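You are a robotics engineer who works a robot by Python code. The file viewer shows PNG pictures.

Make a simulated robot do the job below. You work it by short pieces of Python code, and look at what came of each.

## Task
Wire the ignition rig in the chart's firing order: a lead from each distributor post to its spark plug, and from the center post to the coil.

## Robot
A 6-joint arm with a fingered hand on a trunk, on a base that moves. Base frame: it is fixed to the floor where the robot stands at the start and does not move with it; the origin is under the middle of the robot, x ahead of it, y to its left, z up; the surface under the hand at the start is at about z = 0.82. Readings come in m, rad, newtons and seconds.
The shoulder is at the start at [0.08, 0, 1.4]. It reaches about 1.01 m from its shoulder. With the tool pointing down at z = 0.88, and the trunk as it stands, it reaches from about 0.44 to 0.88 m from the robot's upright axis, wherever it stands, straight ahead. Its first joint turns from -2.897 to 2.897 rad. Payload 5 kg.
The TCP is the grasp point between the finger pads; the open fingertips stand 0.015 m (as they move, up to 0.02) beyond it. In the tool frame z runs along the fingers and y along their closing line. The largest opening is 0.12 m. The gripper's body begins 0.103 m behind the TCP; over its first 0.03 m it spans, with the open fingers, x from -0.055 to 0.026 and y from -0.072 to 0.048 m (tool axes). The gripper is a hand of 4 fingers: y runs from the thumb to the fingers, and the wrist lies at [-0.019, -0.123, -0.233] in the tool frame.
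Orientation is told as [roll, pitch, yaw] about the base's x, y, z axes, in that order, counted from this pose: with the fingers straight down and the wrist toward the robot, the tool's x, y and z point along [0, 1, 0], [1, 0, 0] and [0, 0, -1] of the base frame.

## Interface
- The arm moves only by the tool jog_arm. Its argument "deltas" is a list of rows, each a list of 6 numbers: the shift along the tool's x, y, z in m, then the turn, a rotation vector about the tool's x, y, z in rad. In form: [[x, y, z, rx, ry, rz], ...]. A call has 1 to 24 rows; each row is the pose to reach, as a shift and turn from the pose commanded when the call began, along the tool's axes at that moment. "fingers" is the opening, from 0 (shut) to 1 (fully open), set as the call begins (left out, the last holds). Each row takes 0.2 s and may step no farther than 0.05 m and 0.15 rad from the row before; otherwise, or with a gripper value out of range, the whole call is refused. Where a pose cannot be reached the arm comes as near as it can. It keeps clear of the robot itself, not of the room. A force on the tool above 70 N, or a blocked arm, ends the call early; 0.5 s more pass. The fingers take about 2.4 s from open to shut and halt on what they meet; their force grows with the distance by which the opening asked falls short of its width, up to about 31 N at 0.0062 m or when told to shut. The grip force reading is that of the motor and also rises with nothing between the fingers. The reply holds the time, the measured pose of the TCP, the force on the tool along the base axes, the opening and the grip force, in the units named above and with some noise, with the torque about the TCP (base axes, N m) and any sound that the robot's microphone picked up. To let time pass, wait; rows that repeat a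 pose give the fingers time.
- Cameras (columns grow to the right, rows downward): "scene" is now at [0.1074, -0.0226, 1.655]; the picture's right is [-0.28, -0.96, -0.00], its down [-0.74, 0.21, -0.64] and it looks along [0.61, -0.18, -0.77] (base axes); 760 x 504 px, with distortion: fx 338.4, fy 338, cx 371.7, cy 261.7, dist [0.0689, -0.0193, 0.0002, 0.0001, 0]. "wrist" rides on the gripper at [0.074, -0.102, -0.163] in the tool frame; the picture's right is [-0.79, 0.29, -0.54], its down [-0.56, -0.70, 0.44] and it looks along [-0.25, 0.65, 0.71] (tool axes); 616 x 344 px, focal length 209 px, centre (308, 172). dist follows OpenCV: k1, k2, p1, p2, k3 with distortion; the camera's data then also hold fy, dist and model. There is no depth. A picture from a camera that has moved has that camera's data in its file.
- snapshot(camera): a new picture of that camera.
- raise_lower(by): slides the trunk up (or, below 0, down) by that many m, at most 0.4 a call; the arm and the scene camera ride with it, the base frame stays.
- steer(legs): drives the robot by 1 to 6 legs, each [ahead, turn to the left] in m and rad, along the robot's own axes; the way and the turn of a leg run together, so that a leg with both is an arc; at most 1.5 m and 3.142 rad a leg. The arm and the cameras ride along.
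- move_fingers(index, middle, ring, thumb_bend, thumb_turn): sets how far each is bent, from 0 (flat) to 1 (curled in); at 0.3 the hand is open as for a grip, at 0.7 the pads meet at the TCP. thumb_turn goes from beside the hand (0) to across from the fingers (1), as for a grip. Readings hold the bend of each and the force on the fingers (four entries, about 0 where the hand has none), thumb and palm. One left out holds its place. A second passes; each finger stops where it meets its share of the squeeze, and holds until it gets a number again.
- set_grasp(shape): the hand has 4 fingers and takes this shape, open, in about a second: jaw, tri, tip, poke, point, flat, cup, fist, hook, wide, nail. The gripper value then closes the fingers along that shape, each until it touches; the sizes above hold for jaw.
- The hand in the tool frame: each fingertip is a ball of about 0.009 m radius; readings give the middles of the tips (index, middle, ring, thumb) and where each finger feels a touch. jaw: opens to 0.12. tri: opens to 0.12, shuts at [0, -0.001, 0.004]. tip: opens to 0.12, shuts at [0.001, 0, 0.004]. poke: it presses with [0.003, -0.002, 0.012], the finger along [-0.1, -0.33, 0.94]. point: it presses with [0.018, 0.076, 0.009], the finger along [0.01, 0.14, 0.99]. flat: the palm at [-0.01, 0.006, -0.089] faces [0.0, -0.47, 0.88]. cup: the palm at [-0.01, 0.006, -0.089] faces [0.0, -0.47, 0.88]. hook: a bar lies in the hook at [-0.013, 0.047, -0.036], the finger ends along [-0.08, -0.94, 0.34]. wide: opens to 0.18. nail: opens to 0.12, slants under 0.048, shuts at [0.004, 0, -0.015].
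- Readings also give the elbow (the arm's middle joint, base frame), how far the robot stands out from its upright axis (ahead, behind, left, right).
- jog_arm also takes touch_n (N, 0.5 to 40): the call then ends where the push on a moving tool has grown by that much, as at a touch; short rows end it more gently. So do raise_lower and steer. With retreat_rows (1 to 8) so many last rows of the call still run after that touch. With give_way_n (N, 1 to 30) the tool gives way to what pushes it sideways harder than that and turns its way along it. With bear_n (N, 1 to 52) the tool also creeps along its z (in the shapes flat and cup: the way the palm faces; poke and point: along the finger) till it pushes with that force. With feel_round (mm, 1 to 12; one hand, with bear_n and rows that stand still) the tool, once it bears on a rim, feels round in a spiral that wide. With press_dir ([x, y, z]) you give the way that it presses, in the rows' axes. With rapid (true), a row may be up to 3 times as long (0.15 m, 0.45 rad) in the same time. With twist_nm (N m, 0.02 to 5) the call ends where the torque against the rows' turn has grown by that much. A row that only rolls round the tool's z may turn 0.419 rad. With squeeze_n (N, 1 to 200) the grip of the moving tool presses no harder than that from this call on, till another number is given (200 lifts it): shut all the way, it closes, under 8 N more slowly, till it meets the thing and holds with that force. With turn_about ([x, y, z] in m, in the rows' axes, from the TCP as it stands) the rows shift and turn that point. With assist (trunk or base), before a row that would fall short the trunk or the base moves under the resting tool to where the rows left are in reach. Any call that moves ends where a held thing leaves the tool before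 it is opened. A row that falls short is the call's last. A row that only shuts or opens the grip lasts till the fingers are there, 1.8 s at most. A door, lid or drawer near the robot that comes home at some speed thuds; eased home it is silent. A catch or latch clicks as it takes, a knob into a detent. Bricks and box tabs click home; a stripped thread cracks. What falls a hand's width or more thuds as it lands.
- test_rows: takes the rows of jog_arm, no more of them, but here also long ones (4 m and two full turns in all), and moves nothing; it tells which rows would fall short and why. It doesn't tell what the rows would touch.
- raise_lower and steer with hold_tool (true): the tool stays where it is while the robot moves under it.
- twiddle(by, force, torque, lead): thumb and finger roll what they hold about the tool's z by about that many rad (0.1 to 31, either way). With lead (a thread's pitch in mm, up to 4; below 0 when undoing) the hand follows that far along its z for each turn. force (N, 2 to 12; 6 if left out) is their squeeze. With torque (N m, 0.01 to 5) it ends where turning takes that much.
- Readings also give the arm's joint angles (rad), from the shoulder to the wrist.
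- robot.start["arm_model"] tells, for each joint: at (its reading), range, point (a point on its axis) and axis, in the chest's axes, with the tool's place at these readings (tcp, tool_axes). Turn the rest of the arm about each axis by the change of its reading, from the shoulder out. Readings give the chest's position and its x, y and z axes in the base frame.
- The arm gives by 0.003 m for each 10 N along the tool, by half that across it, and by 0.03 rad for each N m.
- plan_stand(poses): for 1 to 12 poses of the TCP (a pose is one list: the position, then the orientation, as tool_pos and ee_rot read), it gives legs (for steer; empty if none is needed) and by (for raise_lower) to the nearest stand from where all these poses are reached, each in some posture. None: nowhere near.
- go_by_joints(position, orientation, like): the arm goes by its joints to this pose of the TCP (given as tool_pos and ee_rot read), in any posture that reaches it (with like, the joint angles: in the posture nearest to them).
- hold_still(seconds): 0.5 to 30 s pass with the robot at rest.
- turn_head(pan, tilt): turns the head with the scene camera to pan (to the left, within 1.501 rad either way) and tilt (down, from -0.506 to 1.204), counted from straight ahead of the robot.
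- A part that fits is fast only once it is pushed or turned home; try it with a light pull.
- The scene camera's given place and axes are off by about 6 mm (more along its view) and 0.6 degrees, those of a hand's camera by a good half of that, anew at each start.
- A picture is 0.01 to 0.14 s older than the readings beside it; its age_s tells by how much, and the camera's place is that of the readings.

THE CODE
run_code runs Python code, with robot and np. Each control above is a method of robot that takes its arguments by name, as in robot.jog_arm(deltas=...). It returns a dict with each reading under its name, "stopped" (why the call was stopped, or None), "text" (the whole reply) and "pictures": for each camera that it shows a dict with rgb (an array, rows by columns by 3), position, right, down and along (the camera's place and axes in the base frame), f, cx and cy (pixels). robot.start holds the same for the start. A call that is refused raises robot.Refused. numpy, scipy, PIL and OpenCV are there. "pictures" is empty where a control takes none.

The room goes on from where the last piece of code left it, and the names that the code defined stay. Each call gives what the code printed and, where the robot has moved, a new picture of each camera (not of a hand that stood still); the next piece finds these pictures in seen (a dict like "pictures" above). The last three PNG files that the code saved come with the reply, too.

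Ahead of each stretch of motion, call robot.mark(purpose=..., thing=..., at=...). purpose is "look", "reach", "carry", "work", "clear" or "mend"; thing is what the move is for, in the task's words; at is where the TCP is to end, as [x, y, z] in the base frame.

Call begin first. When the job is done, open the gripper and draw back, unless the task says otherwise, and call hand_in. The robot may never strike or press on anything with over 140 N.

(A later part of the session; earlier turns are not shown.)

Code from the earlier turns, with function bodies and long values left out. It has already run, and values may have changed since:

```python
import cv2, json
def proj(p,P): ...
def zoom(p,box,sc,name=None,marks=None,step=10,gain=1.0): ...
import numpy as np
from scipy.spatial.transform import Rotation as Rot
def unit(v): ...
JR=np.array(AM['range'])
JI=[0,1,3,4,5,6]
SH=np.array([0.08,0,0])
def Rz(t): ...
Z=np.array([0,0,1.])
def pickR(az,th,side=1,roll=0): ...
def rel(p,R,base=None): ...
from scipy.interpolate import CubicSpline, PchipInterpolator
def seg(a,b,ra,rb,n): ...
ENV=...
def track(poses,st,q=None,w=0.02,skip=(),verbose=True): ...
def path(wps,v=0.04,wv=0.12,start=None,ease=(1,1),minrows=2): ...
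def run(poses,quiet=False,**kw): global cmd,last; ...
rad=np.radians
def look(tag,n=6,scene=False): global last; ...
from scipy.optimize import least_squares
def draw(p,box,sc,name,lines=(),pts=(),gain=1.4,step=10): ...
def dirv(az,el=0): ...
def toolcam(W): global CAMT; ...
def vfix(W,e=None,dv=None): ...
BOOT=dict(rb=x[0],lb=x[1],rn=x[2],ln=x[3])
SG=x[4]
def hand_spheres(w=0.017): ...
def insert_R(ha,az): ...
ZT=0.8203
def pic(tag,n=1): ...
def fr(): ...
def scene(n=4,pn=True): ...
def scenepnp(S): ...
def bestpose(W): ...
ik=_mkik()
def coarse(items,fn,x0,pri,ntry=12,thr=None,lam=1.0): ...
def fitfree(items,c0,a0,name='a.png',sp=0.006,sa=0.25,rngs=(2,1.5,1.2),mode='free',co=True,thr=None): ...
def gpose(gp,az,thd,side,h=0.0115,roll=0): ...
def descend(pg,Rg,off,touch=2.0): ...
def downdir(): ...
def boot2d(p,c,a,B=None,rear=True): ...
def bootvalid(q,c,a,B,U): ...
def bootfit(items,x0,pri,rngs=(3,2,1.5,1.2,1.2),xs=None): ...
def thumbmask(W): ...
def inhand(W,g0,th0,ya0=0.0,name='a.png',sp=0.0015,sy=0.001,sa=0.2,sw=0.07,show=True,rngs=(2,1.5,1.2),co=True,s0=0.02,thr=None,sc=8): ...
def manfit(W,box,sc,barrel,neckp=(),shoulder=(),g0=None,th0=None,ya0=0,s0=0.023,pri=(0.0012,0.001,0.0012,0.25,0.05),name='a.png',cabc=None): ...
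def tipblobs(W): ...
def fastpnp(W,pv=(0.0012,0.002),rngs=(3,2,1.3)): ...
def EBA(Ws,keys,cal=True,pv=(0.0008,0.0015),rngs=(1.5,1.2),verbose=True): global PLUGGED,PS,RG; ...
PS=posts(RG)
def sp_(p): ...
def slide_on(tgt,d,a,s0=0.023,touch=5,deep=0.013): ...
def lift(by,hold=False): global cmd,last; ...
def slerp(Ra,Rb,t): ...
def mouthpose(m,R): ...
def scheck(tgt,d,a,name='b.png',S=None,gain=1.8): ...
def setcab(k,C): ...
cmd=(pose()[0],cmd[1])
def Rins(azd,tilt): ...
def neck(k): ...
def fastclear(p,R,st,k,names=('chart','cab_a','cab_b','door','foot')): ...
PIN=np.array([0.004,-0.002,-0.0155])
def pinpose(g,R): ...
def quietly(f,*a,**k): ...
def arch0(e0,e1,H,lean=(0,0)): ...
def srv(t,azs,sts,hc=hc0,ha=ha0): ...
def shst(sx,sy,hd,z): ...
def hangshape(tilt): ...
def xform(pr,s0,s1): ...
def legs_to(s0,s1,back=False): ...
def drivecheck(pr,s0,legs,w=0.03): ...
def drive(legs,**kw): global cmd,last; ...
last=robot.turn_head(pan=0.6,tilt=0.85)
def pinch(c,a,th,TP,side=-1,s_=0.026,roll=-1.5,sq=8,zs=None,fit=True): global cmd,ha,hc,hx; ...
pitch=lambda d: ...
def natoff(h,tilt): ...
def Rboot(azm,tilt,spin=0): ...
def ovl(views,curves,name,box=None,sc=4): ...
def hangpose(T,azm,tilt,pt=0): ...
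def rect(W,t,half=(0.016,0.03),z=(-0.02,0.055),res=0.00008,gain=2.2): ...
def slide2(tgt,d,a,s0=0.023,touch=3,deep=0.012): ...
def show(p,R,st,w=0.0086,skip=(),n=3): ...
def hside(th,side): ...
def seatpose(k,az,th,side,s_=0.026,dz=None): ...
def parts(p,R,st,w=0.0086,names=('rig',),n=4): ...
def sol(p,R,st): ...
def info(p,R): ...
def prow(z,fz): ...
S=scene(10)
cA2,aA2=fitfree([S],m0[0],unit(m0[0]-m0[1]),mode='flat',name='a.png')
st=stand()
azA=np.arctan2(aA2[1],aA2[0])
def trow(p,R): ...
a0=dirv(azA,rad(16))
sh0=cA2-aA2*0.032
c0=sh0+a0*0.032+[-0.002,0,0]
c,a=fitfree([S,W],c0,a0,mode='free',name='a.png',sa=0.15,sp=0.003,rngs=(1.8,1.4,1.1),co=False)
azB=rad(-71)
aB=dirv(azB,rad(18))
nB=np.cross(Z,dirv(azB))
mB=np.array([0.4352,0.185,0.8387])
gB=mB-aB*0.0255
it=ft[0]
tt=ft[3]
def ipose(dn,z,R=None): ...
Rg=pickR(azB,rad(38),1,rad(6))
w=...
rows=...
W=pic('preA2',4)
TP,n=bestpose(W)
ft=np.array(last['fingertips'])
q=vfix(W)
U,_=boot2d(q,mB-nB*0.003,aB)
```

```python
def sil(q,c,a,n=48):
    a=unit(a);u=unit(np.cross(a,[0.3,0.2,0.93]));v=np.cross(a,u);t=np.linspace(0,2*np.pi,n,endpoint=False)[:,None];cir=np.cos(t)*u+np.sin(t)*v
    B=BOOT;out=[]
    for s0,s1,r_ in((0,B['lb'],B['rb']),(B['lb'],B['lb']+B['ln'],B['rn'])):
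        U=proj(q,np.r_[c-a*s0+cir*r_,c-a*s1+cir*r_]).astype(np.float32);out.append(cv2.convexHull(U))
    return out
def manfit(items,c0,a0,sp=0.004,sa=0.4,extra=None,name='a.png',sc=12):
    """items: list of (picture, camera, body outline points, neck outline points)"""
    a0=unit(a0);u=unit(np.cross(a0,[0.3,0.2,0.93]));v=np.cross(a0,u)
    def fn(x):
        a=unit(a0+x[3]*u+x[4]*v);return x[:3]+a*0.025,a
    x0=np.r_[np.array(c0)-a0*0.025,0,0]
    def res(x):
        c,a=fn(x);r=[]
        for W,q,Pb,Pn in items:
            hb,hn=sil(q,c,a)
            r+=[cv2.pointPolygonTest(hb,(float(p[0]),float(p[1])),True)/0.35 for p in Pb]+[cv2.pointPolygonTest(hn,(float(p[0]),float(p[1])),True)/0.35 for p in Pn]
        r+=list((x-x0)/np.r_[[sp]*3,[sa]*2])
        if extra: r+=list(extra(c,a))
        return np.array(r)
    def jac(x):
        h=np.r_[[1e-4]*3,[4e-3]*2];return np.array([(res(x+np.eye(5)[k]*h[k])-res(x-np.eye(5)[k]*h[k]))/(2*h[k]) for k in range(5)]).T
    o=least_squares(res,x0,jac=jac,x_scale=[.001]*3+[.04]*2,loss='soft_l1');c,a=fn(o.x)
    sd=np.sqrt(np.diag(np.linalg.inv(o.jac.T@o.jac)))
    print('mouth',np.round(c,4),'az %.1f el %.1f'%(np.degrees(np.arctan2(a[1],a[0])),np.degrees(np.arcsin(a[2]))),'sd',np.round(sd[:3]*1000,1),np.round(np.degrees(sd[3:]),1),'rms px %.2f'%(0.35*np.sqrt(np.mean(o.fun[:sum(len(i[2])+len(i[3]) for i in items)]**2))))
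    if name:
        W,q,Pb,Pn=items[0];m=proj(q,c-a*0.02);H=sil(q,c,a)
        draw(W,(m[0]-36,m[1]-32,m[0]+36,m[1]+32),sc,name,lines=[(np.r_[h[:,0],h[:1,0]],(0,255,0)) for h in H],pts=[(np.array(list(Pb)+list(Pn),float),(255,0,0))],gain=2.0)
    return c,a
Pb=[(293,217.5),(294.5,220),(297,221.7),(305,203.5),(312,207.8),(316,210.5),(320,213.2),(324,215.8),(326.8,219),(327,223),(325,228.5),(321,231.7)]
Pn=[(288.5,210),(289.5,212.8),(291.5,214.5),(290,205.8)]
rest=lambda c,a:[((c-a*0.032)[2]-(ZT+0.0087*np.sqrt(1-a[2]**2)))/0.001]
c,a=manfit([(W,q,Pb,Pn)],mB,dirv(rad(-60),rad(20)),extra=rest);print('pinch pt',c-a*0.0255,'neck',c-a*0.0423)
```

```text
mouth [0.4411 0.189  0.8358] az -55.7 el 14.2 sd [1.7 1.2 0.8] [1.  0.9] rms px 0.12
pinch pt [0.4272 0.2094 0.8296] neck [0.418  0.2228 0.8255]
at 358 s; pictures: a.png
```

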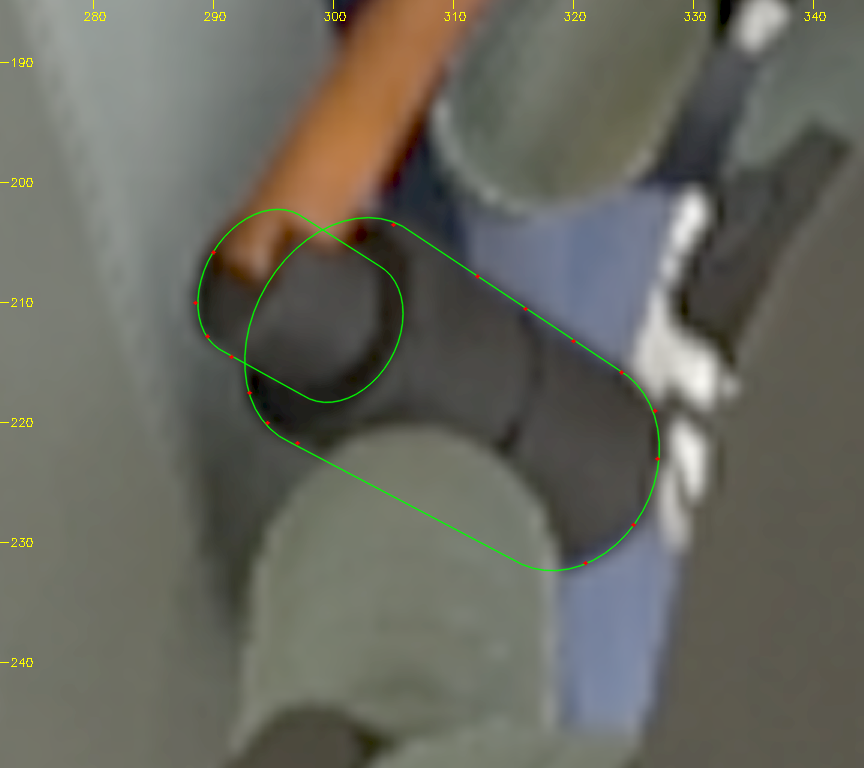

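```python
p0,Rk=cmd
rows=[(p0+np.array(x)/1000,Rk) for x in[(-4,-1,0.3),(-8.5,-2,0),(-11,-2.4,-2),(-11.5,-2.4,-4.5),(-11.5,-2.4,-6.5),(-11.5,-2.4,-8)]]
r=run(rows,touch_n=3.0)
W=pic('preA3',4);TP,n=bestpose(W);print(n,'true-cmd',(TP[0]-cmd[0])*1000)
ft=np.array(last['fingertips']);print(np.round(TP[0]+ft[[0,3]]@TP[1].T,4))
q=vfix(W);H=sil(q,np.array([0.418,0.2228,0.8255])+dirv(rad(-68),rad(15))*0.0423,dirv(rad(-68),rad(15)))
draw(W,(270,175,350,255),12,'a.png',lines=[(np.r_[h[:,0],h[:1,0]],(0,255,0)) for h in H],gain=2.0);None
```

```text
t 360.1 stop stopped in row 6: the force on the tool changed by as much as was asked; the commanded pose now lies on the row's line, as far along as the tool got pos [0.4218 0.1948 0.8198] err [0. 0. 0.] [0. 0. 0.] F [-1.1, -0.2, 0.3] w 0.0245 gf 0.2
   {'touch': [[0.0067, 0.0339, -0.0105], None, None, None], "joints allow a turn about the tool's z of": [1.745, -3.491], 'stopped in row 6': "the force on the tool changed by as much as was asked; the commanded pose now lies on the row's line, as far along as the tool got"}
101 true-cmd [1.2365 1.2634 1.2819]
[[0.4371 0.2145 0.8327]
 [0.3973 0.2006 0.8292]]
at 360 s; pictures: scene, wrist, a.png
```

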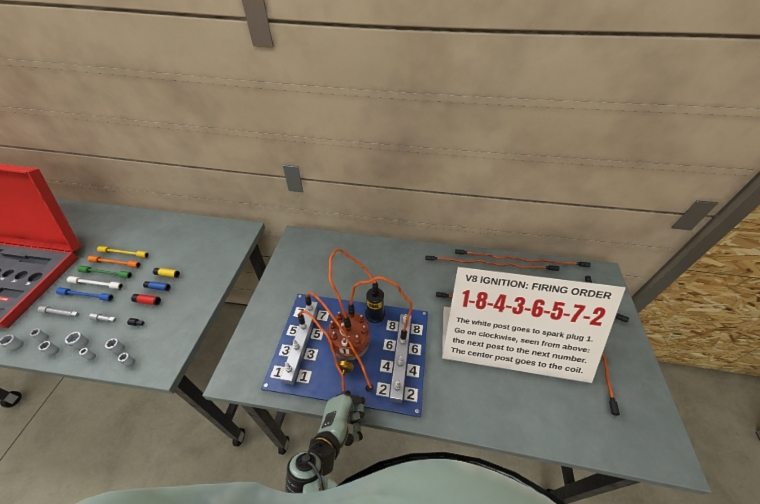

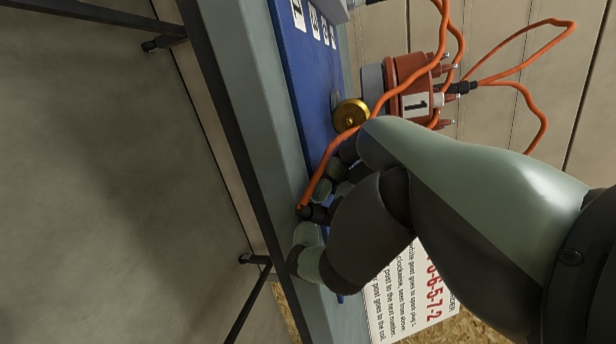

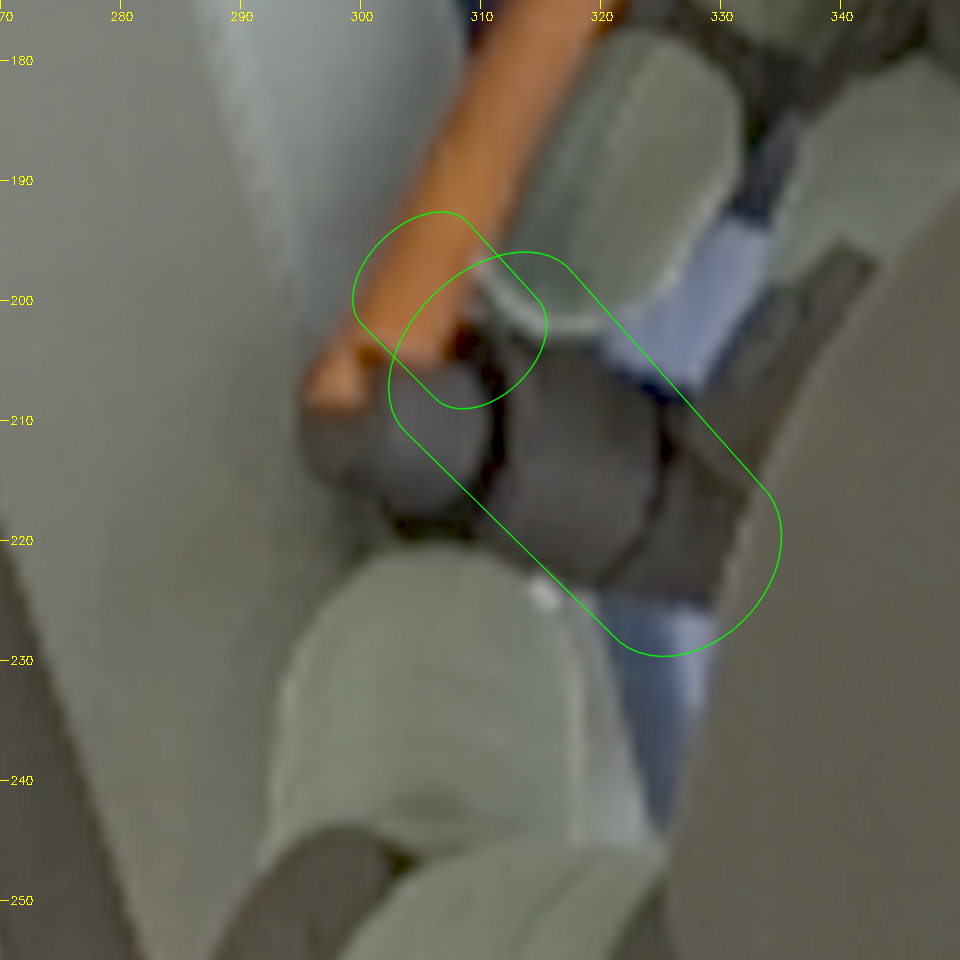

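```python
Pb=[(302.5,218.5),(305,220),(309,220.8),(320,224),(324,224.7),(328,225.2),(310,201.7),(322,205.3),(325,206.8)]
Pn=[(294.8,210),(295.6,213.2),(298,215.7),(300.5,216.7),(296,205.8)]
def seam(q,P):
    def f(c,a):
        u=unit(np.cross(a,[0.3,0.2,0.93]));v=np.cross(a,u);t=np.linspace(0,2*np.pi,60,endpoint=False)[:,None]
        U=proj(q,c-a*SG+(np.cos(t)*u+np.sin(t)*v)*BOOT['rb']).astype(np.float32)
        return [cv2.pointPolygonTest(cv2.convexHull(U),(float(p[0]),float(p[1])),True)/0.35 for p in P]
    return f
sf=seam(q,[(325.3,212),(324.6,217.5),(322,223)])
c,a=manfit([(W,q,Pb,Pn)],np.array([0.44,0.195,0.838]),dirv(rad(-45),rad(16)),extra=lambda c,a:rest(c,a)+sf(c,a),sp=0.008)
print('pinch pt',c-a*0.0255,'neck',c-a*0.0423)
ct=TP[1].T@(c-TP[0]);at=TP[1].T@a;print('tool frame: mouth',ct*1000,'axis',at,'s=25 pt',(ct-at*0.025)*1000,ft[[0,3]]*1000)
```

```text
mouth [0.4323 0.1909 0.8442] az -47.5 el 31.4 sd [1.6 1.2 0.6] [3.3 4.8] rms px 0.55
pinch pt [0.4176 0.2069 0.8309] neck [0.4079 0.2175 0.8221]
tool frame: mouth [-19.8999   9.6053 -12.4998] axis [-0.912   0.3958  0.1077] s=25 pt [  2.9004  -0.2893 -15.1913] [[  4.3  20.5 -15.3]
 [  3.4 -21.8 -16.3]]
at 360 s; pictures: a.png
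```

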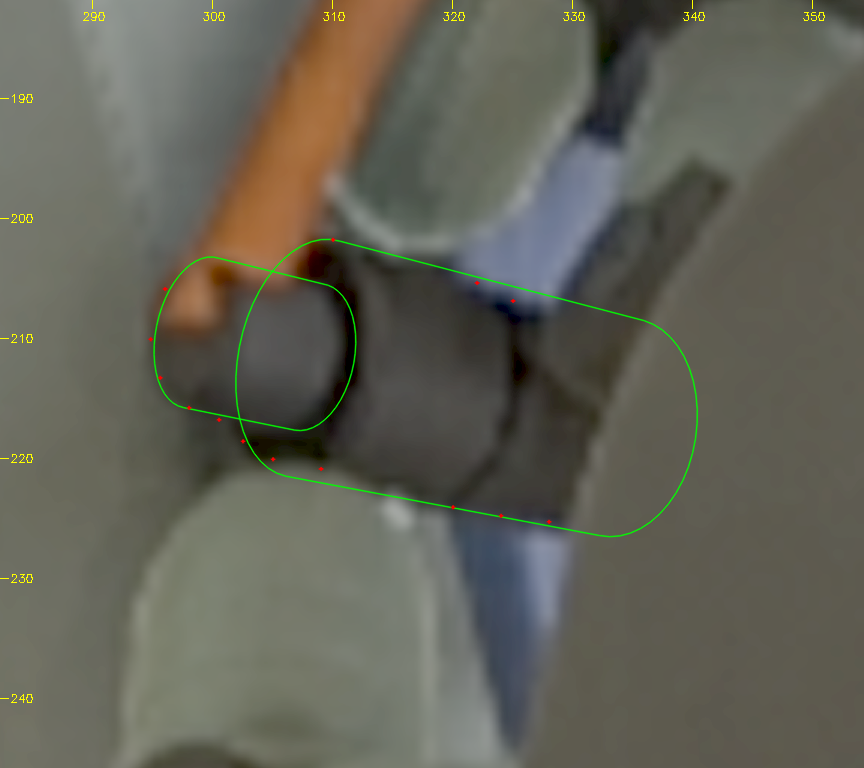

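```python
p0,Rk=cmd;p1=p0-Rk[:,0]*0.002
r=run([(p1,Rk)]*4,fingers=0,squeeze_n=9);fr()
W=pic('gripA2',4);TP,n=bestpose(W)
zoom(W,(270,175,350,255),12,'a.png',gain=2.0);None
```

```text
t 361.4 stop None pos [0.423  0.1936 0.8214] err [0.8 0.3 0.4] [0. 0. 0.] F [-0.5, 0.2, -0.6] w 0.0152 gf 4.2
   {'mean force': [-0.89, -0.28, 0.65], 'touch': [[0.0019, 0.0089, -0.0172], None, None, [0.0053, -0.0109, -0.0166]], "joints allow a turn about the tool's z of": [1.745, -3.665]}
  fingers [3.9, 0.1, 0.0, 0.1, 4.6, 0.0] [0.0047, 0.0153, -0.0148] [0.0039, -0.018, -0.0173] [[0.0019, 0.0089, -0.0172], None, None, [0.0053, -0.0109, -0.0166]]
at 361 s; pictures: scene, wrist, a.png
```

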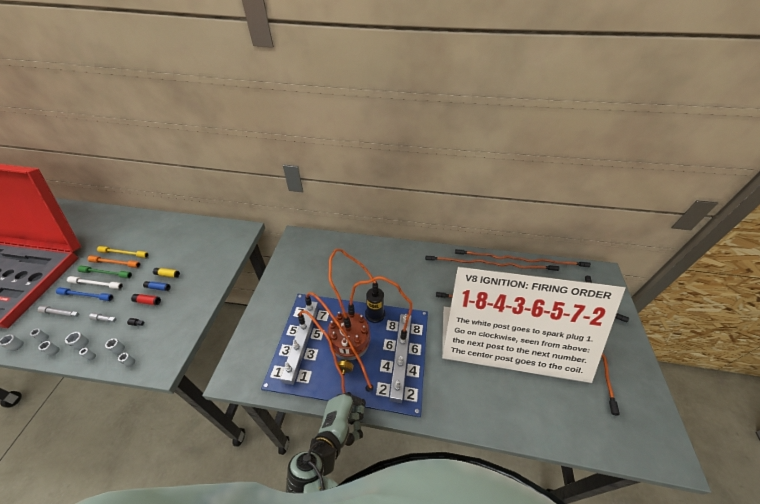

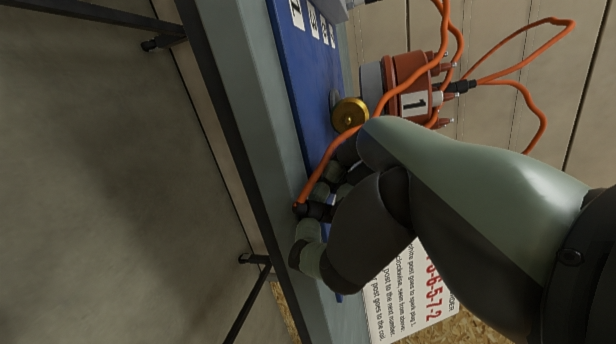

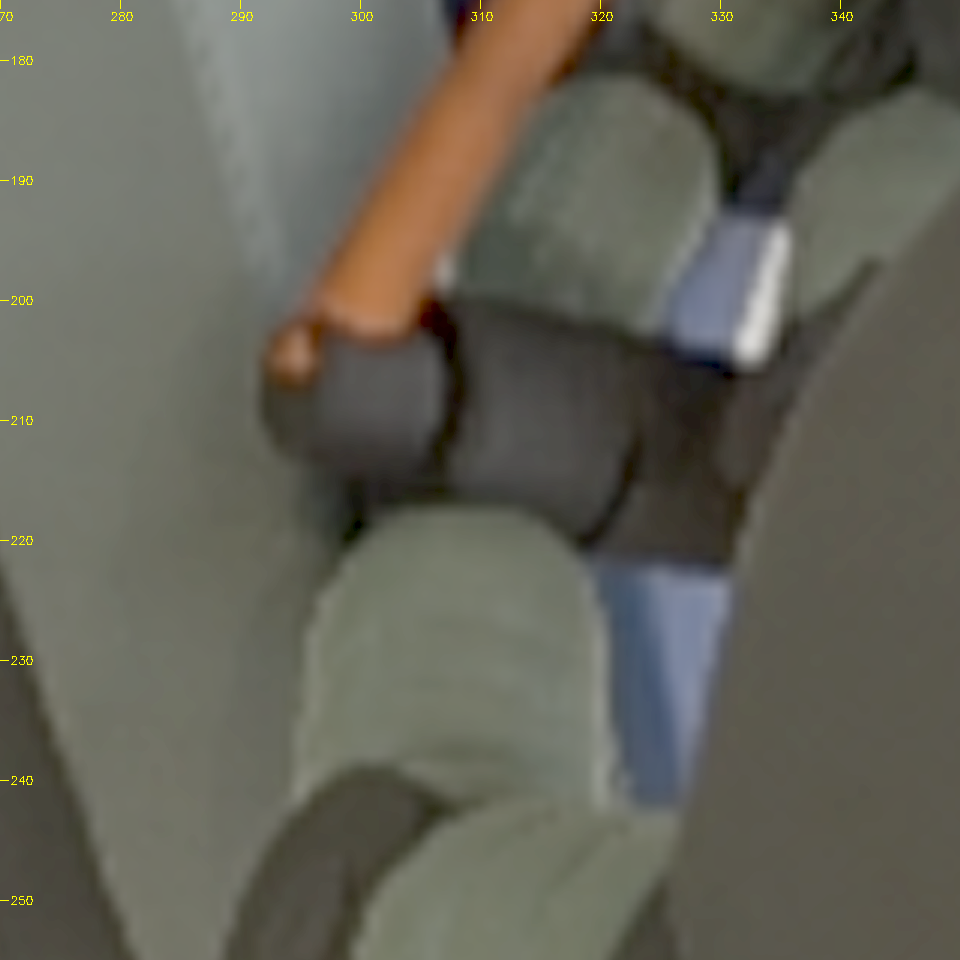

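```python
W=look('gripA2b',6);tq=toolcam(W)
zoom(W,(280,185,345,235),15,'b.png',gain=2.2)
Pb=[(308,199.8),(313,200.7),(318,201.8),(326,204),(331,205.4),(321,221.6),(326,222),(330,222.4)]
Pn=[(291.8,207),(292.3,211),(294.5,213.3),(298,214.5),(293,203.5)]
sf=seam(tq,[(323,211),(322,216),(319.5,219.8)])
pc=lambda c,a:[((c-a*0.023)[1]+0.0015)/0.001]
hc,ha=manfit([(W,tq,Pb,Pn)],ct,at,extra=lambda c,a:sf(c,a)+pc(c,a),sp=0.004)
mid=np.array([0.0043,-0.0013,-0.016]);s_=(hc-mid)@ha;print('s %.1f'%(s_*1000),'off',(hc-ha*s_-mid)*1000,ha,'theta %.1f yaw %.1f'%(np.degrees(np.arctan2(ha[2],-ha[0])),np.degrees(np.arcsin(ha[1]))))
for az in(50,60,70,80,90):
    R_=insert_R(ha,rad(az));p=PS['P5']-[0,0,0.015]-R_@hc;print(az,sol(p,R_,st).split('|')[0],parts(p,R_,st,0.012,names=('rig','cab_a','cab_b'),n=5))
```

```text
mouth [-0.0152  0.0096 -0.0148] az 154.3 el 6.1 sd [1.2 1.3 1.7] [1.  6.7] rms px 0.50
s 22.3 off [ 0.4783  1.2814 -1.1626] [-0.8964  0.4305  0.1058] theta 6.7 yaw 25.5
50 [-0.66 -0.12  1.5   0.21 -0.16  1.66] m0.15  [('rig:curl', -14), ('rig:thumb', -5), ('rig:itip', -1), ('cab_a:thumb', 0), ('rig:index', 3)]
60 [-0.53 -0.1   1.48  1.07 -0.36  0.71] m0.17  [('rig:curl', -10), ('rig:itip', -1), ('rig:thumb', 1), ('rig:index', 3), ('cab_a:thumb', 5)]
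70 [-0.43 -0.04  1.42  1.24 -0.61  0.47] m0.23  [('rig:curl', -8), ('rig:itip', -1), ('rig:index', 3), ('rig:thumb', 6), ('rig:ttip', 8)]
80 [-0.35  0.04  1.33  1.28 -0.85  0.34] m0.31  [('rig:curl', -5), ('rig:itip', -1), ('rig:index', 3), ('rig:ttip', 8), ('rig:thumb', 11)]
90 [-0.3   0.14  1.2   1.29 -1.05  0.24] m0.41  [('rig:curl', -3), ('rig:itip', -1), ('rig:index', 3), ('rig:ttip', 8), ('rig:thumb', 11)]
at 361 s; pictures: b.png, a.png
```

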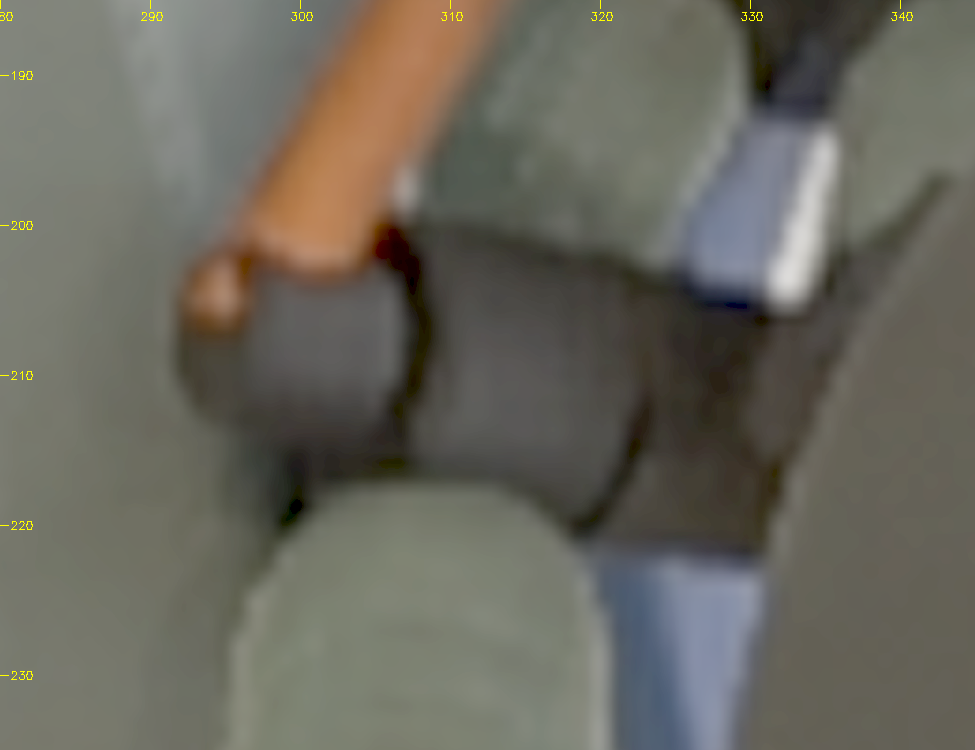

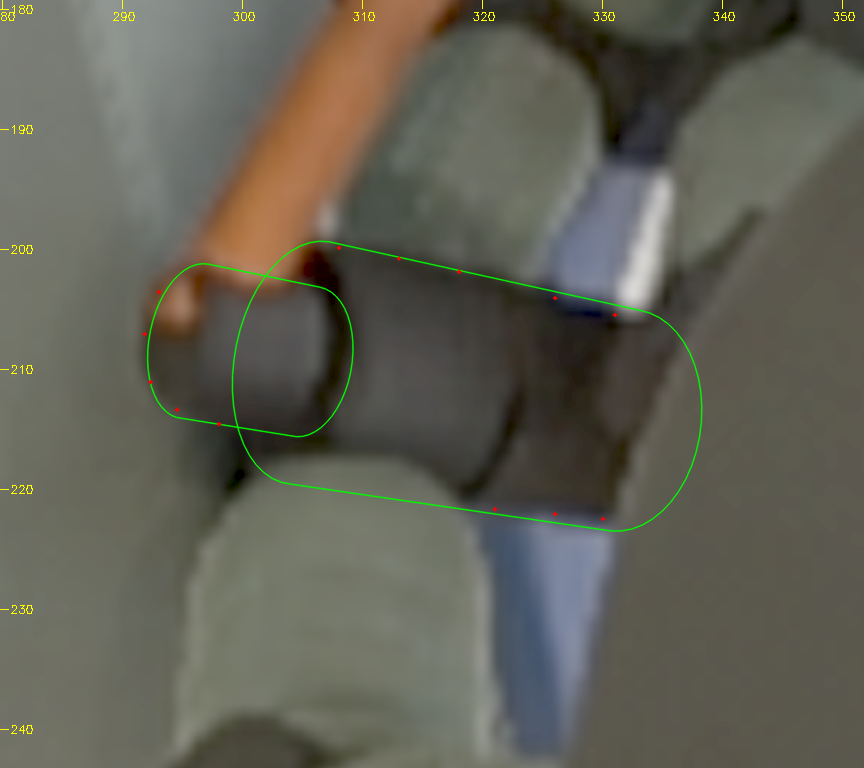

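```python
p0,Rk=cmd;g0=p0+Rk@PIN
hN=hside(12,1)
Ri=lambda az,h=None:insert_R(hN if h is None else h,rad(az))
w1=pinpose(g0+[-0.002,0,0.02],Rk)
w2=pinpose((0.44,0.19,0.93),slerp(Rk,Ri(100),0.35))
w3=pinpose((0.50,0.17,1.02),slerp(Rk,Ri(95),0.85))
w4=pinpose((0.575,0.185,1.045),Ri(85))
rows=[(p0+[0,0,0.005],Rk)]+path([w1,w2,w3,w4],v=0.028,wv=0.10,start=(p0+[0,0,0.005],Rk))
t=track(rows,st,w=0.012)
print(np.round([q_[1] for q_ in t['qs']],2))
print(robot.test_rows(deltas=[rel(p,R,cmd) for p,R in rows[:24]])['text'][:120])
```

```text
rows 25 joint margin -0.17 (8, 1) max dq 0.22 end q [-0.15 -0.07  0.    1.52  1.44 -1.11 -0.18] 
 clear [(0.0009, 'cab_c', 'index', 0), (0.0066, 'board', 'index', 0), (0.0115, 'table', 'index', 0), (0.0283, 'rig', 'index', 0), (0.0353, 'bootG', 'curl', 0), (0.0358, 'cab_e', 'index', 8)]
[-0.28 -0.29 -0.32 -0.36 -0.39 -0.41 -0.43 -0.44 -0.44 -0.43 -0.42 -0.4  -0.37 -0.34 -0.31 -0.28 -0.25 -0.22 -0.19 -0.17 -0.15 -0.12 -0.1  -0.08 -0.07]
would fall short: row 8, 9, 10, 11, 12, 13, 14, 15, 16, 17, 18, 19, 20, 21, 22, 23, 24 (row 8: the arm would meet the ro
at 361 s; pictures: scene, wrist
```

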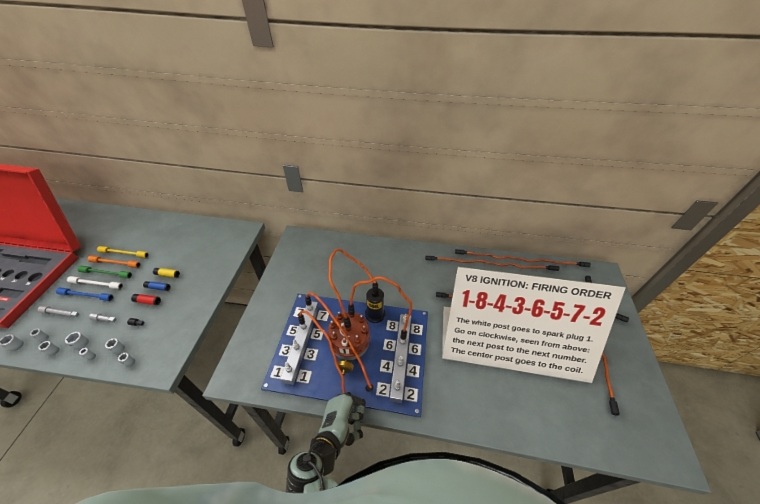

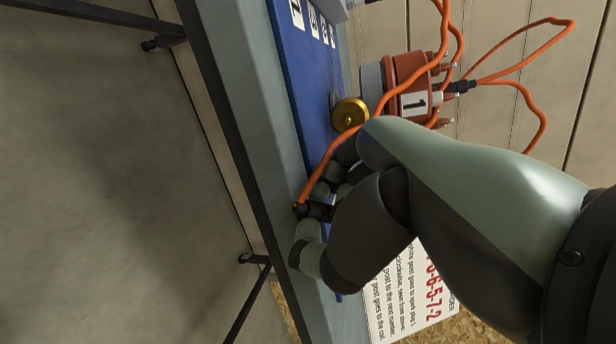

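```python
import time
def armpts(k,st):
    _,_,el,wr=k;sh=Rz(st[2])@SH+[st[0],st[1],st[3]]
    return np.array(seg(wr,el,0.052,0.062,6)+seg(el,sh,0.062,0.07,3))
def optpath(start,end,vias,st,q0=None,w=0.012,hard=None,soft=None,anchor=None,amax=0.36,ns=16,q2min=-0.29,it=25,extra=None,held=True,mq=0.15,verbose=True):
    """vias: list of (pinch position, R). Returns optimised via poses (tool)."""
    hard=hard or {'rig':0.018,'table':0.02,'board':0.02,'chart':0.03};soft=soft or {}
    q0=np.array(last['joint angles']) if q0 is None else q0
    HSp,N=hand_spheres(w)
    if held: HSp=np.r_[HSp,[np.r_[hc,0.009],np.r_[hc-ha*0.04,0.006]]]
    nv=len(vias);G=[start[0]+start[1]@PIN]+[np.array(v[0],float) for v in vias]+[end[0]+end[1]@PIN];RR=[start[1]]+[v[1] for v in vias]+[end[1]]
    tt=np.linspace(0,nv+1,ns+2)[1:-1];ends=np.clip(np.minimum(tt,nv+1-tt)/0.7,0.15,1)
    def build(x):
        g=np.array(G);R_=list(RR)
        for i in range(nv): g[i+1]=g[i+1]+x[6*i:6*i+3]*0.05;R_[i+1]=Rot.from_rotvec(x[6*i+3:6*i+6]*0.3).as_matrix()@R_[i+1]
        return g,R_
    def res(x):
        g,R_=build(x);qu=Rot.from_matrix(R_).as_quat()
        for i in range(1,len(qu)):
            if qu[i]@qu[i-1]<0: qu[i]*=-1
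        gs=PchipInterpolator(np.arange(nv+2),g)(tt);Rs=Rot.from_quat(PchipInterpolator(np.arange(nv+2),qu)(tt)).as_matrix()
        q=q0;r=[];Ps=[];qs=[q0]
        for gg,R in zip(gs,Rs):
            p=gg-R@PIN;k=ik(p,R,st,False)
            if not k: r+=[30,30];Ps.append(np.r_[np.c_[p+HSp[:,:3]@R.T,HSp[:,3]],np.tile([0,0,3,0],(9,1))]);qs.append(q);continue
            c=[]
            for kk in k:
                qq=kk[0].copy()
                for j in(4,6): qq[j]+=2*np.pi*np.round((q[j]-qq[j])/(2*np.pi))
                c.append((np.abs(qq-q).sum(),qq))
            q=min(c,key=lambda z:z[0])[1];qs.append(q)
            m=min(min(q[j]-JR[j,0],JR[j,1]-q[j]) for j in JI)
            r+=[max(0,mq-m)*40,max(0,q2min-q[1])*80]
            Ps.append(np.r_[np.c_[p+HSp[:,:3]@R.T,HSp[:,3]],armpts(k[0],st)])
        Ps=np.array(Ps);F=Ps.reshape(-1,4)
        for D,wt in((hard,400),(soft,80)):
            for n,m in D.items():
                dd=(ENV[n](F[:,:3])-F[:,3]).reshape(ns,-1).min(1);r+=list(np.maximum(0,m*ends-dd)*wt)
        if anchor is not None: r+=list(np.maximum(0,np.linalg.norm(gs-anchor,axis=1)-amax)*200)
        qs=np.array(qs);r+=list((np.diff(qs,axis=0)*[2,2,0,2,1,1,0.7]).ravel()*1.5);r+=list(np.diff(np.r_[[G[0]],gs,[G[-1]]],axis=0).ravel()*12)
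        if extra: r+=list(extra(gs,Rs))
        return np.array(r+list(x*0.05))
    t0=time.time();o=least_squares(res,np.zeros(6*nv),diff_step=None,max_nfev=it,x_scale=1.0,jac=lambda x:(lambda r0:np.array([(res(x+np.eye(len(x))[i]*2e-3)-r0)/2e-3 for i in range(len(x))]).T)(res(x)))
    g,R_=build(o.x)
    if verbose: print('cost %.2f in %.0fs'%(o.cost,time.time()-t0),np.round(g[1:-1],3).tolist())
    return [pinpose(g[i+1],R_[i+1]) for i in range(nv)]
endP=pinpose((0.612,0.19,1.035),Ri(82))
vs=optpath(w1,endP,[((0.45,0.2,0.95),slerp(Rk,Ri(100),0.1)),((0.52,0.2,1.05),slerp(Rk,Ri(100),0.45)),((0.57,0.18,1.06),slerp(Rk,Ri(90),0.85))],st,soft={'cab_e':0.02,'cab_a':0.02,'cab_b':0.02,'bootG':0.02},anchor=neck('S5'),amax=0.335)
rows=[(p0+[0,0,0.005],Rk)]+path([w1]+vs+[endP],v=0.028,wv=0.11,start=(p0+[0,0,0.005],Rk))
t=track(rows,st,w=0.012);print(np.round([q_[1] for q_ in t['qs']],2))
for v in vs: print(info(*v))
print(robot.test_rows(deltas=[rel(p,R,cmd) for p,R in rows[:24]])['text'][:120])
```

```text
cost 1.69 in 13s [[0.468, 0.225, 0.929], [0.525, 0.224, 0.998], [0.571, 0.211, 1.036]]
rows 24 joint margin -0.04 (2, 1) max dq 0.15 end q [-0.2  -0.01  0.    1.42  1.47 -1.   -0.21] 
 clear [(0.0009, 'cab_c', 'index', 0), (0.0066, 'board', 'index', 0), (0.0115, 'table', 'index', 0), (0.0169, 'rig', 'index', 7), (0.0189, 'cab_b', 'palm', 23), (0.0194, 'cab_e', 'index', 7)]
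[-0.28 -0.29 -0.31 -0.31 -0.29 -0.26 -0.25 -0.24 -0.23 -0.23 -0.22 -0.2  -0.19 -0.17 -0.16 -0.16 -0.15 -0.14 -0.13 -0.11 -0.08 -0.05 -0.02 -0.01]
boot azm -51 tilt 104 | fingers az -67 down 69
boot azm -54 tilt 78 | fingers az 66 down 79
boot azm -57 tilt 43 | fingers az 83 down 43
every row is in reach
fingertips at the last pose, as now bent (base frame): [[0.63, 0.188, 1.037], [0.603, 0.141, 1.031
at 361 s; pictures: scene, wrist
```

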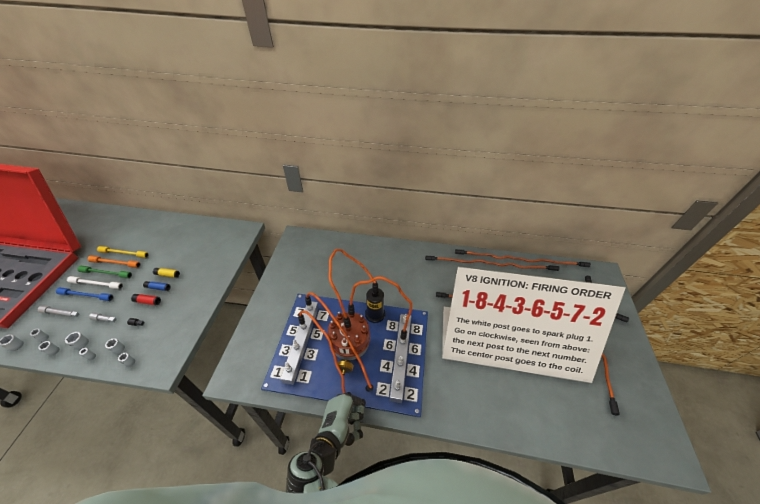

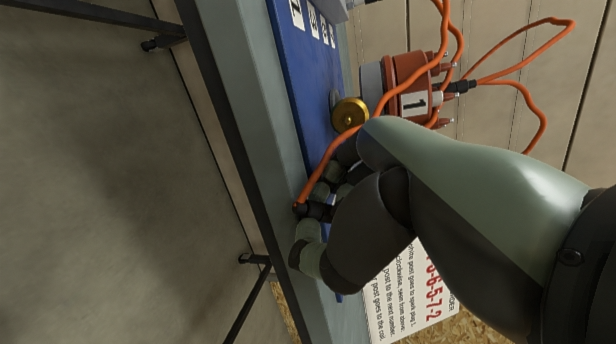

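```python
robot.mark(purpose="carry",thing="plug 5's lead to its distributor post",at=list(map(float,endP[0])))
ROWS=rows
r=run(rows[:8],squeeze_n=20);fr()
W=pic('gripA3',4);tq=toolcam(W);H=sil(tq,hc,ha)
draw(W,(280,185,345,245),15,'a.png',lines=[(np.r_[h[:,0],h[:1,0]],(0,255,0)) for h in H],gain=2.0);None
```

```text
t 363.5 stop None pos [0.4983 0.2195 0.9458] err [ 2.  -0.4  1. ] [ 0.003 -0.002 -0.   ] F [0.0, -1.2, -0.3] w 0.0104 gf 8.8
   {'touch': [[0.0032, 0.008, -0.0152], None, None, [0.0053, -0.0096, -0.0159]], "joints allow a turn about the tool's z of": [1.571, -2.094]}
  fingers [10.4, 0.1, 0.1, 0.0, 10.7, 0.0] [0.0055, 0.014, -0.0145] [0.0029, -0.0172, -0.0174] [[0.0032, 0.008, -0.0152], None, None, [0.0053, -0.0096, -0.0159]]
at 364 s; pictures: scene, wrist, a.png
```

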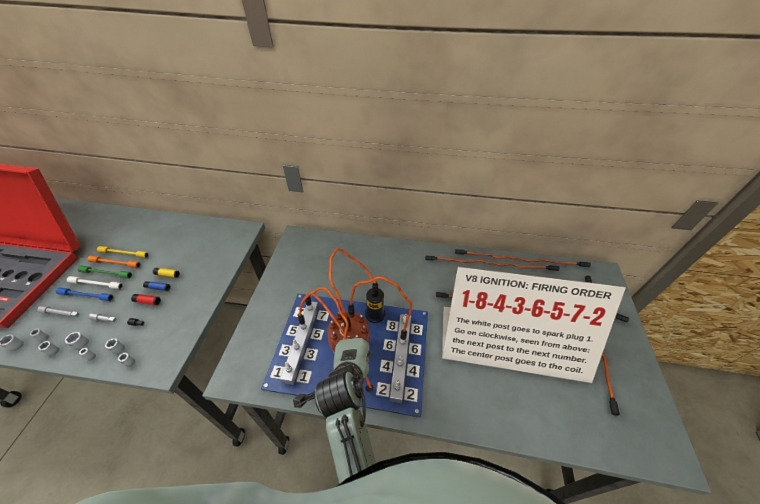

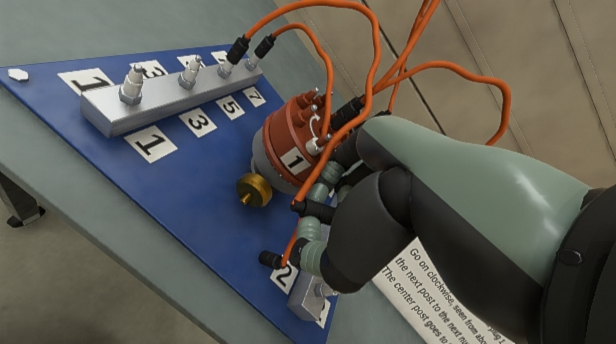

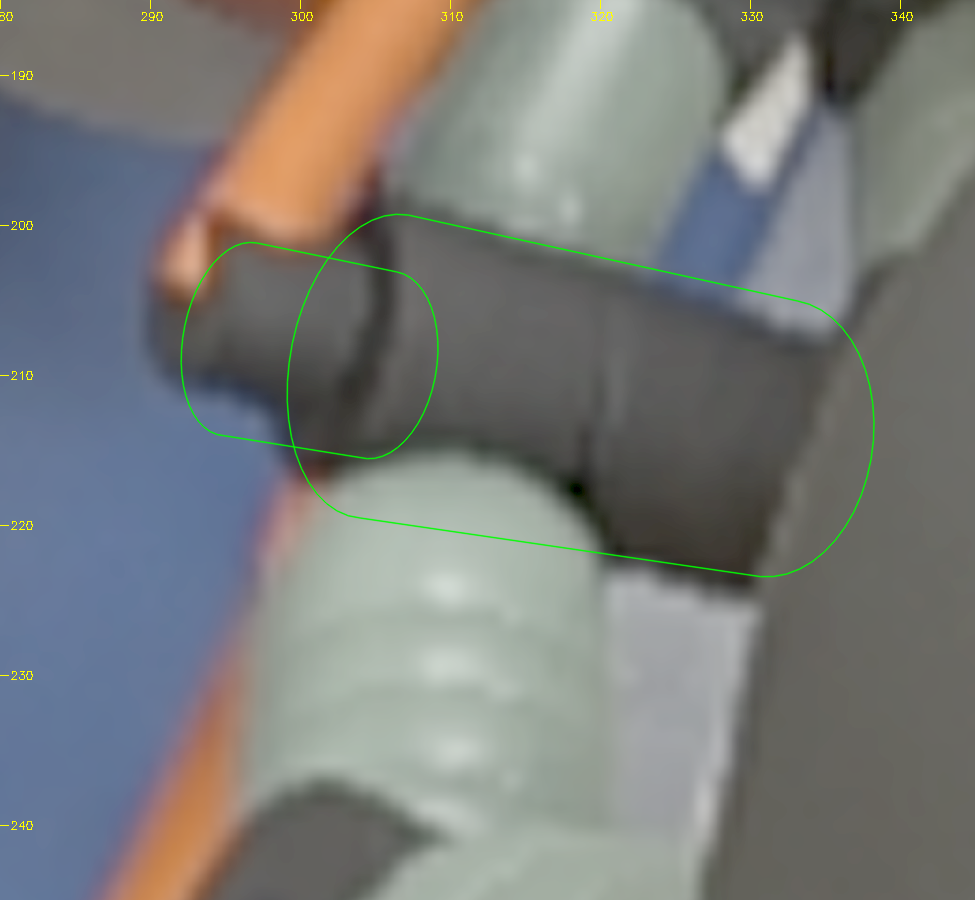

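```python
r=run(ROWS[8:],fingers=0,squeeze_n=22);fr()
W=pic('gripA4',4);tq=toolcam(W);H=sil(tq,hc,ha);print(fastpnp(W))
draw(W,(280,185,345,245),15,'a.png',lines=[(np.r_[h[:,0],h[:1,0]],(0,255,0)) for h in H],gain=2.0)
S=scene(6);scenepnp(S);zoom(S,(290,240,440,400),6,'b.png',gain=1.5);None
```

```text
t 367.2 stop None pos [0.6189 0.2046 1.029 ] err [2.9 0.7 1.1] [ 0.001  0.002 -0.001] F [1.1, -0.2, -1.6] w 0.0095 gf 9.7
   {'touch': [[0.0034, 0.0087, -0.0141], None, None, [0.0047, -0.0095, -0.0164]], "joints allow a turn about the tool's z of": [2.269, -1.047]}
  fingers [10.8, 0.0, 0.0, 0.1, 10.7, 0.0] [0.0055, 0.014, -0.0145] [0.003, -0.0161, -0.0167] [[0.0034, 0.0087, -0.0141], None, None, [0.0047, -0.0095, -0.0164]]
(58, 0.2736113235471845)
at 367 s; pictures: scene, wrist, a.png, b.png
```

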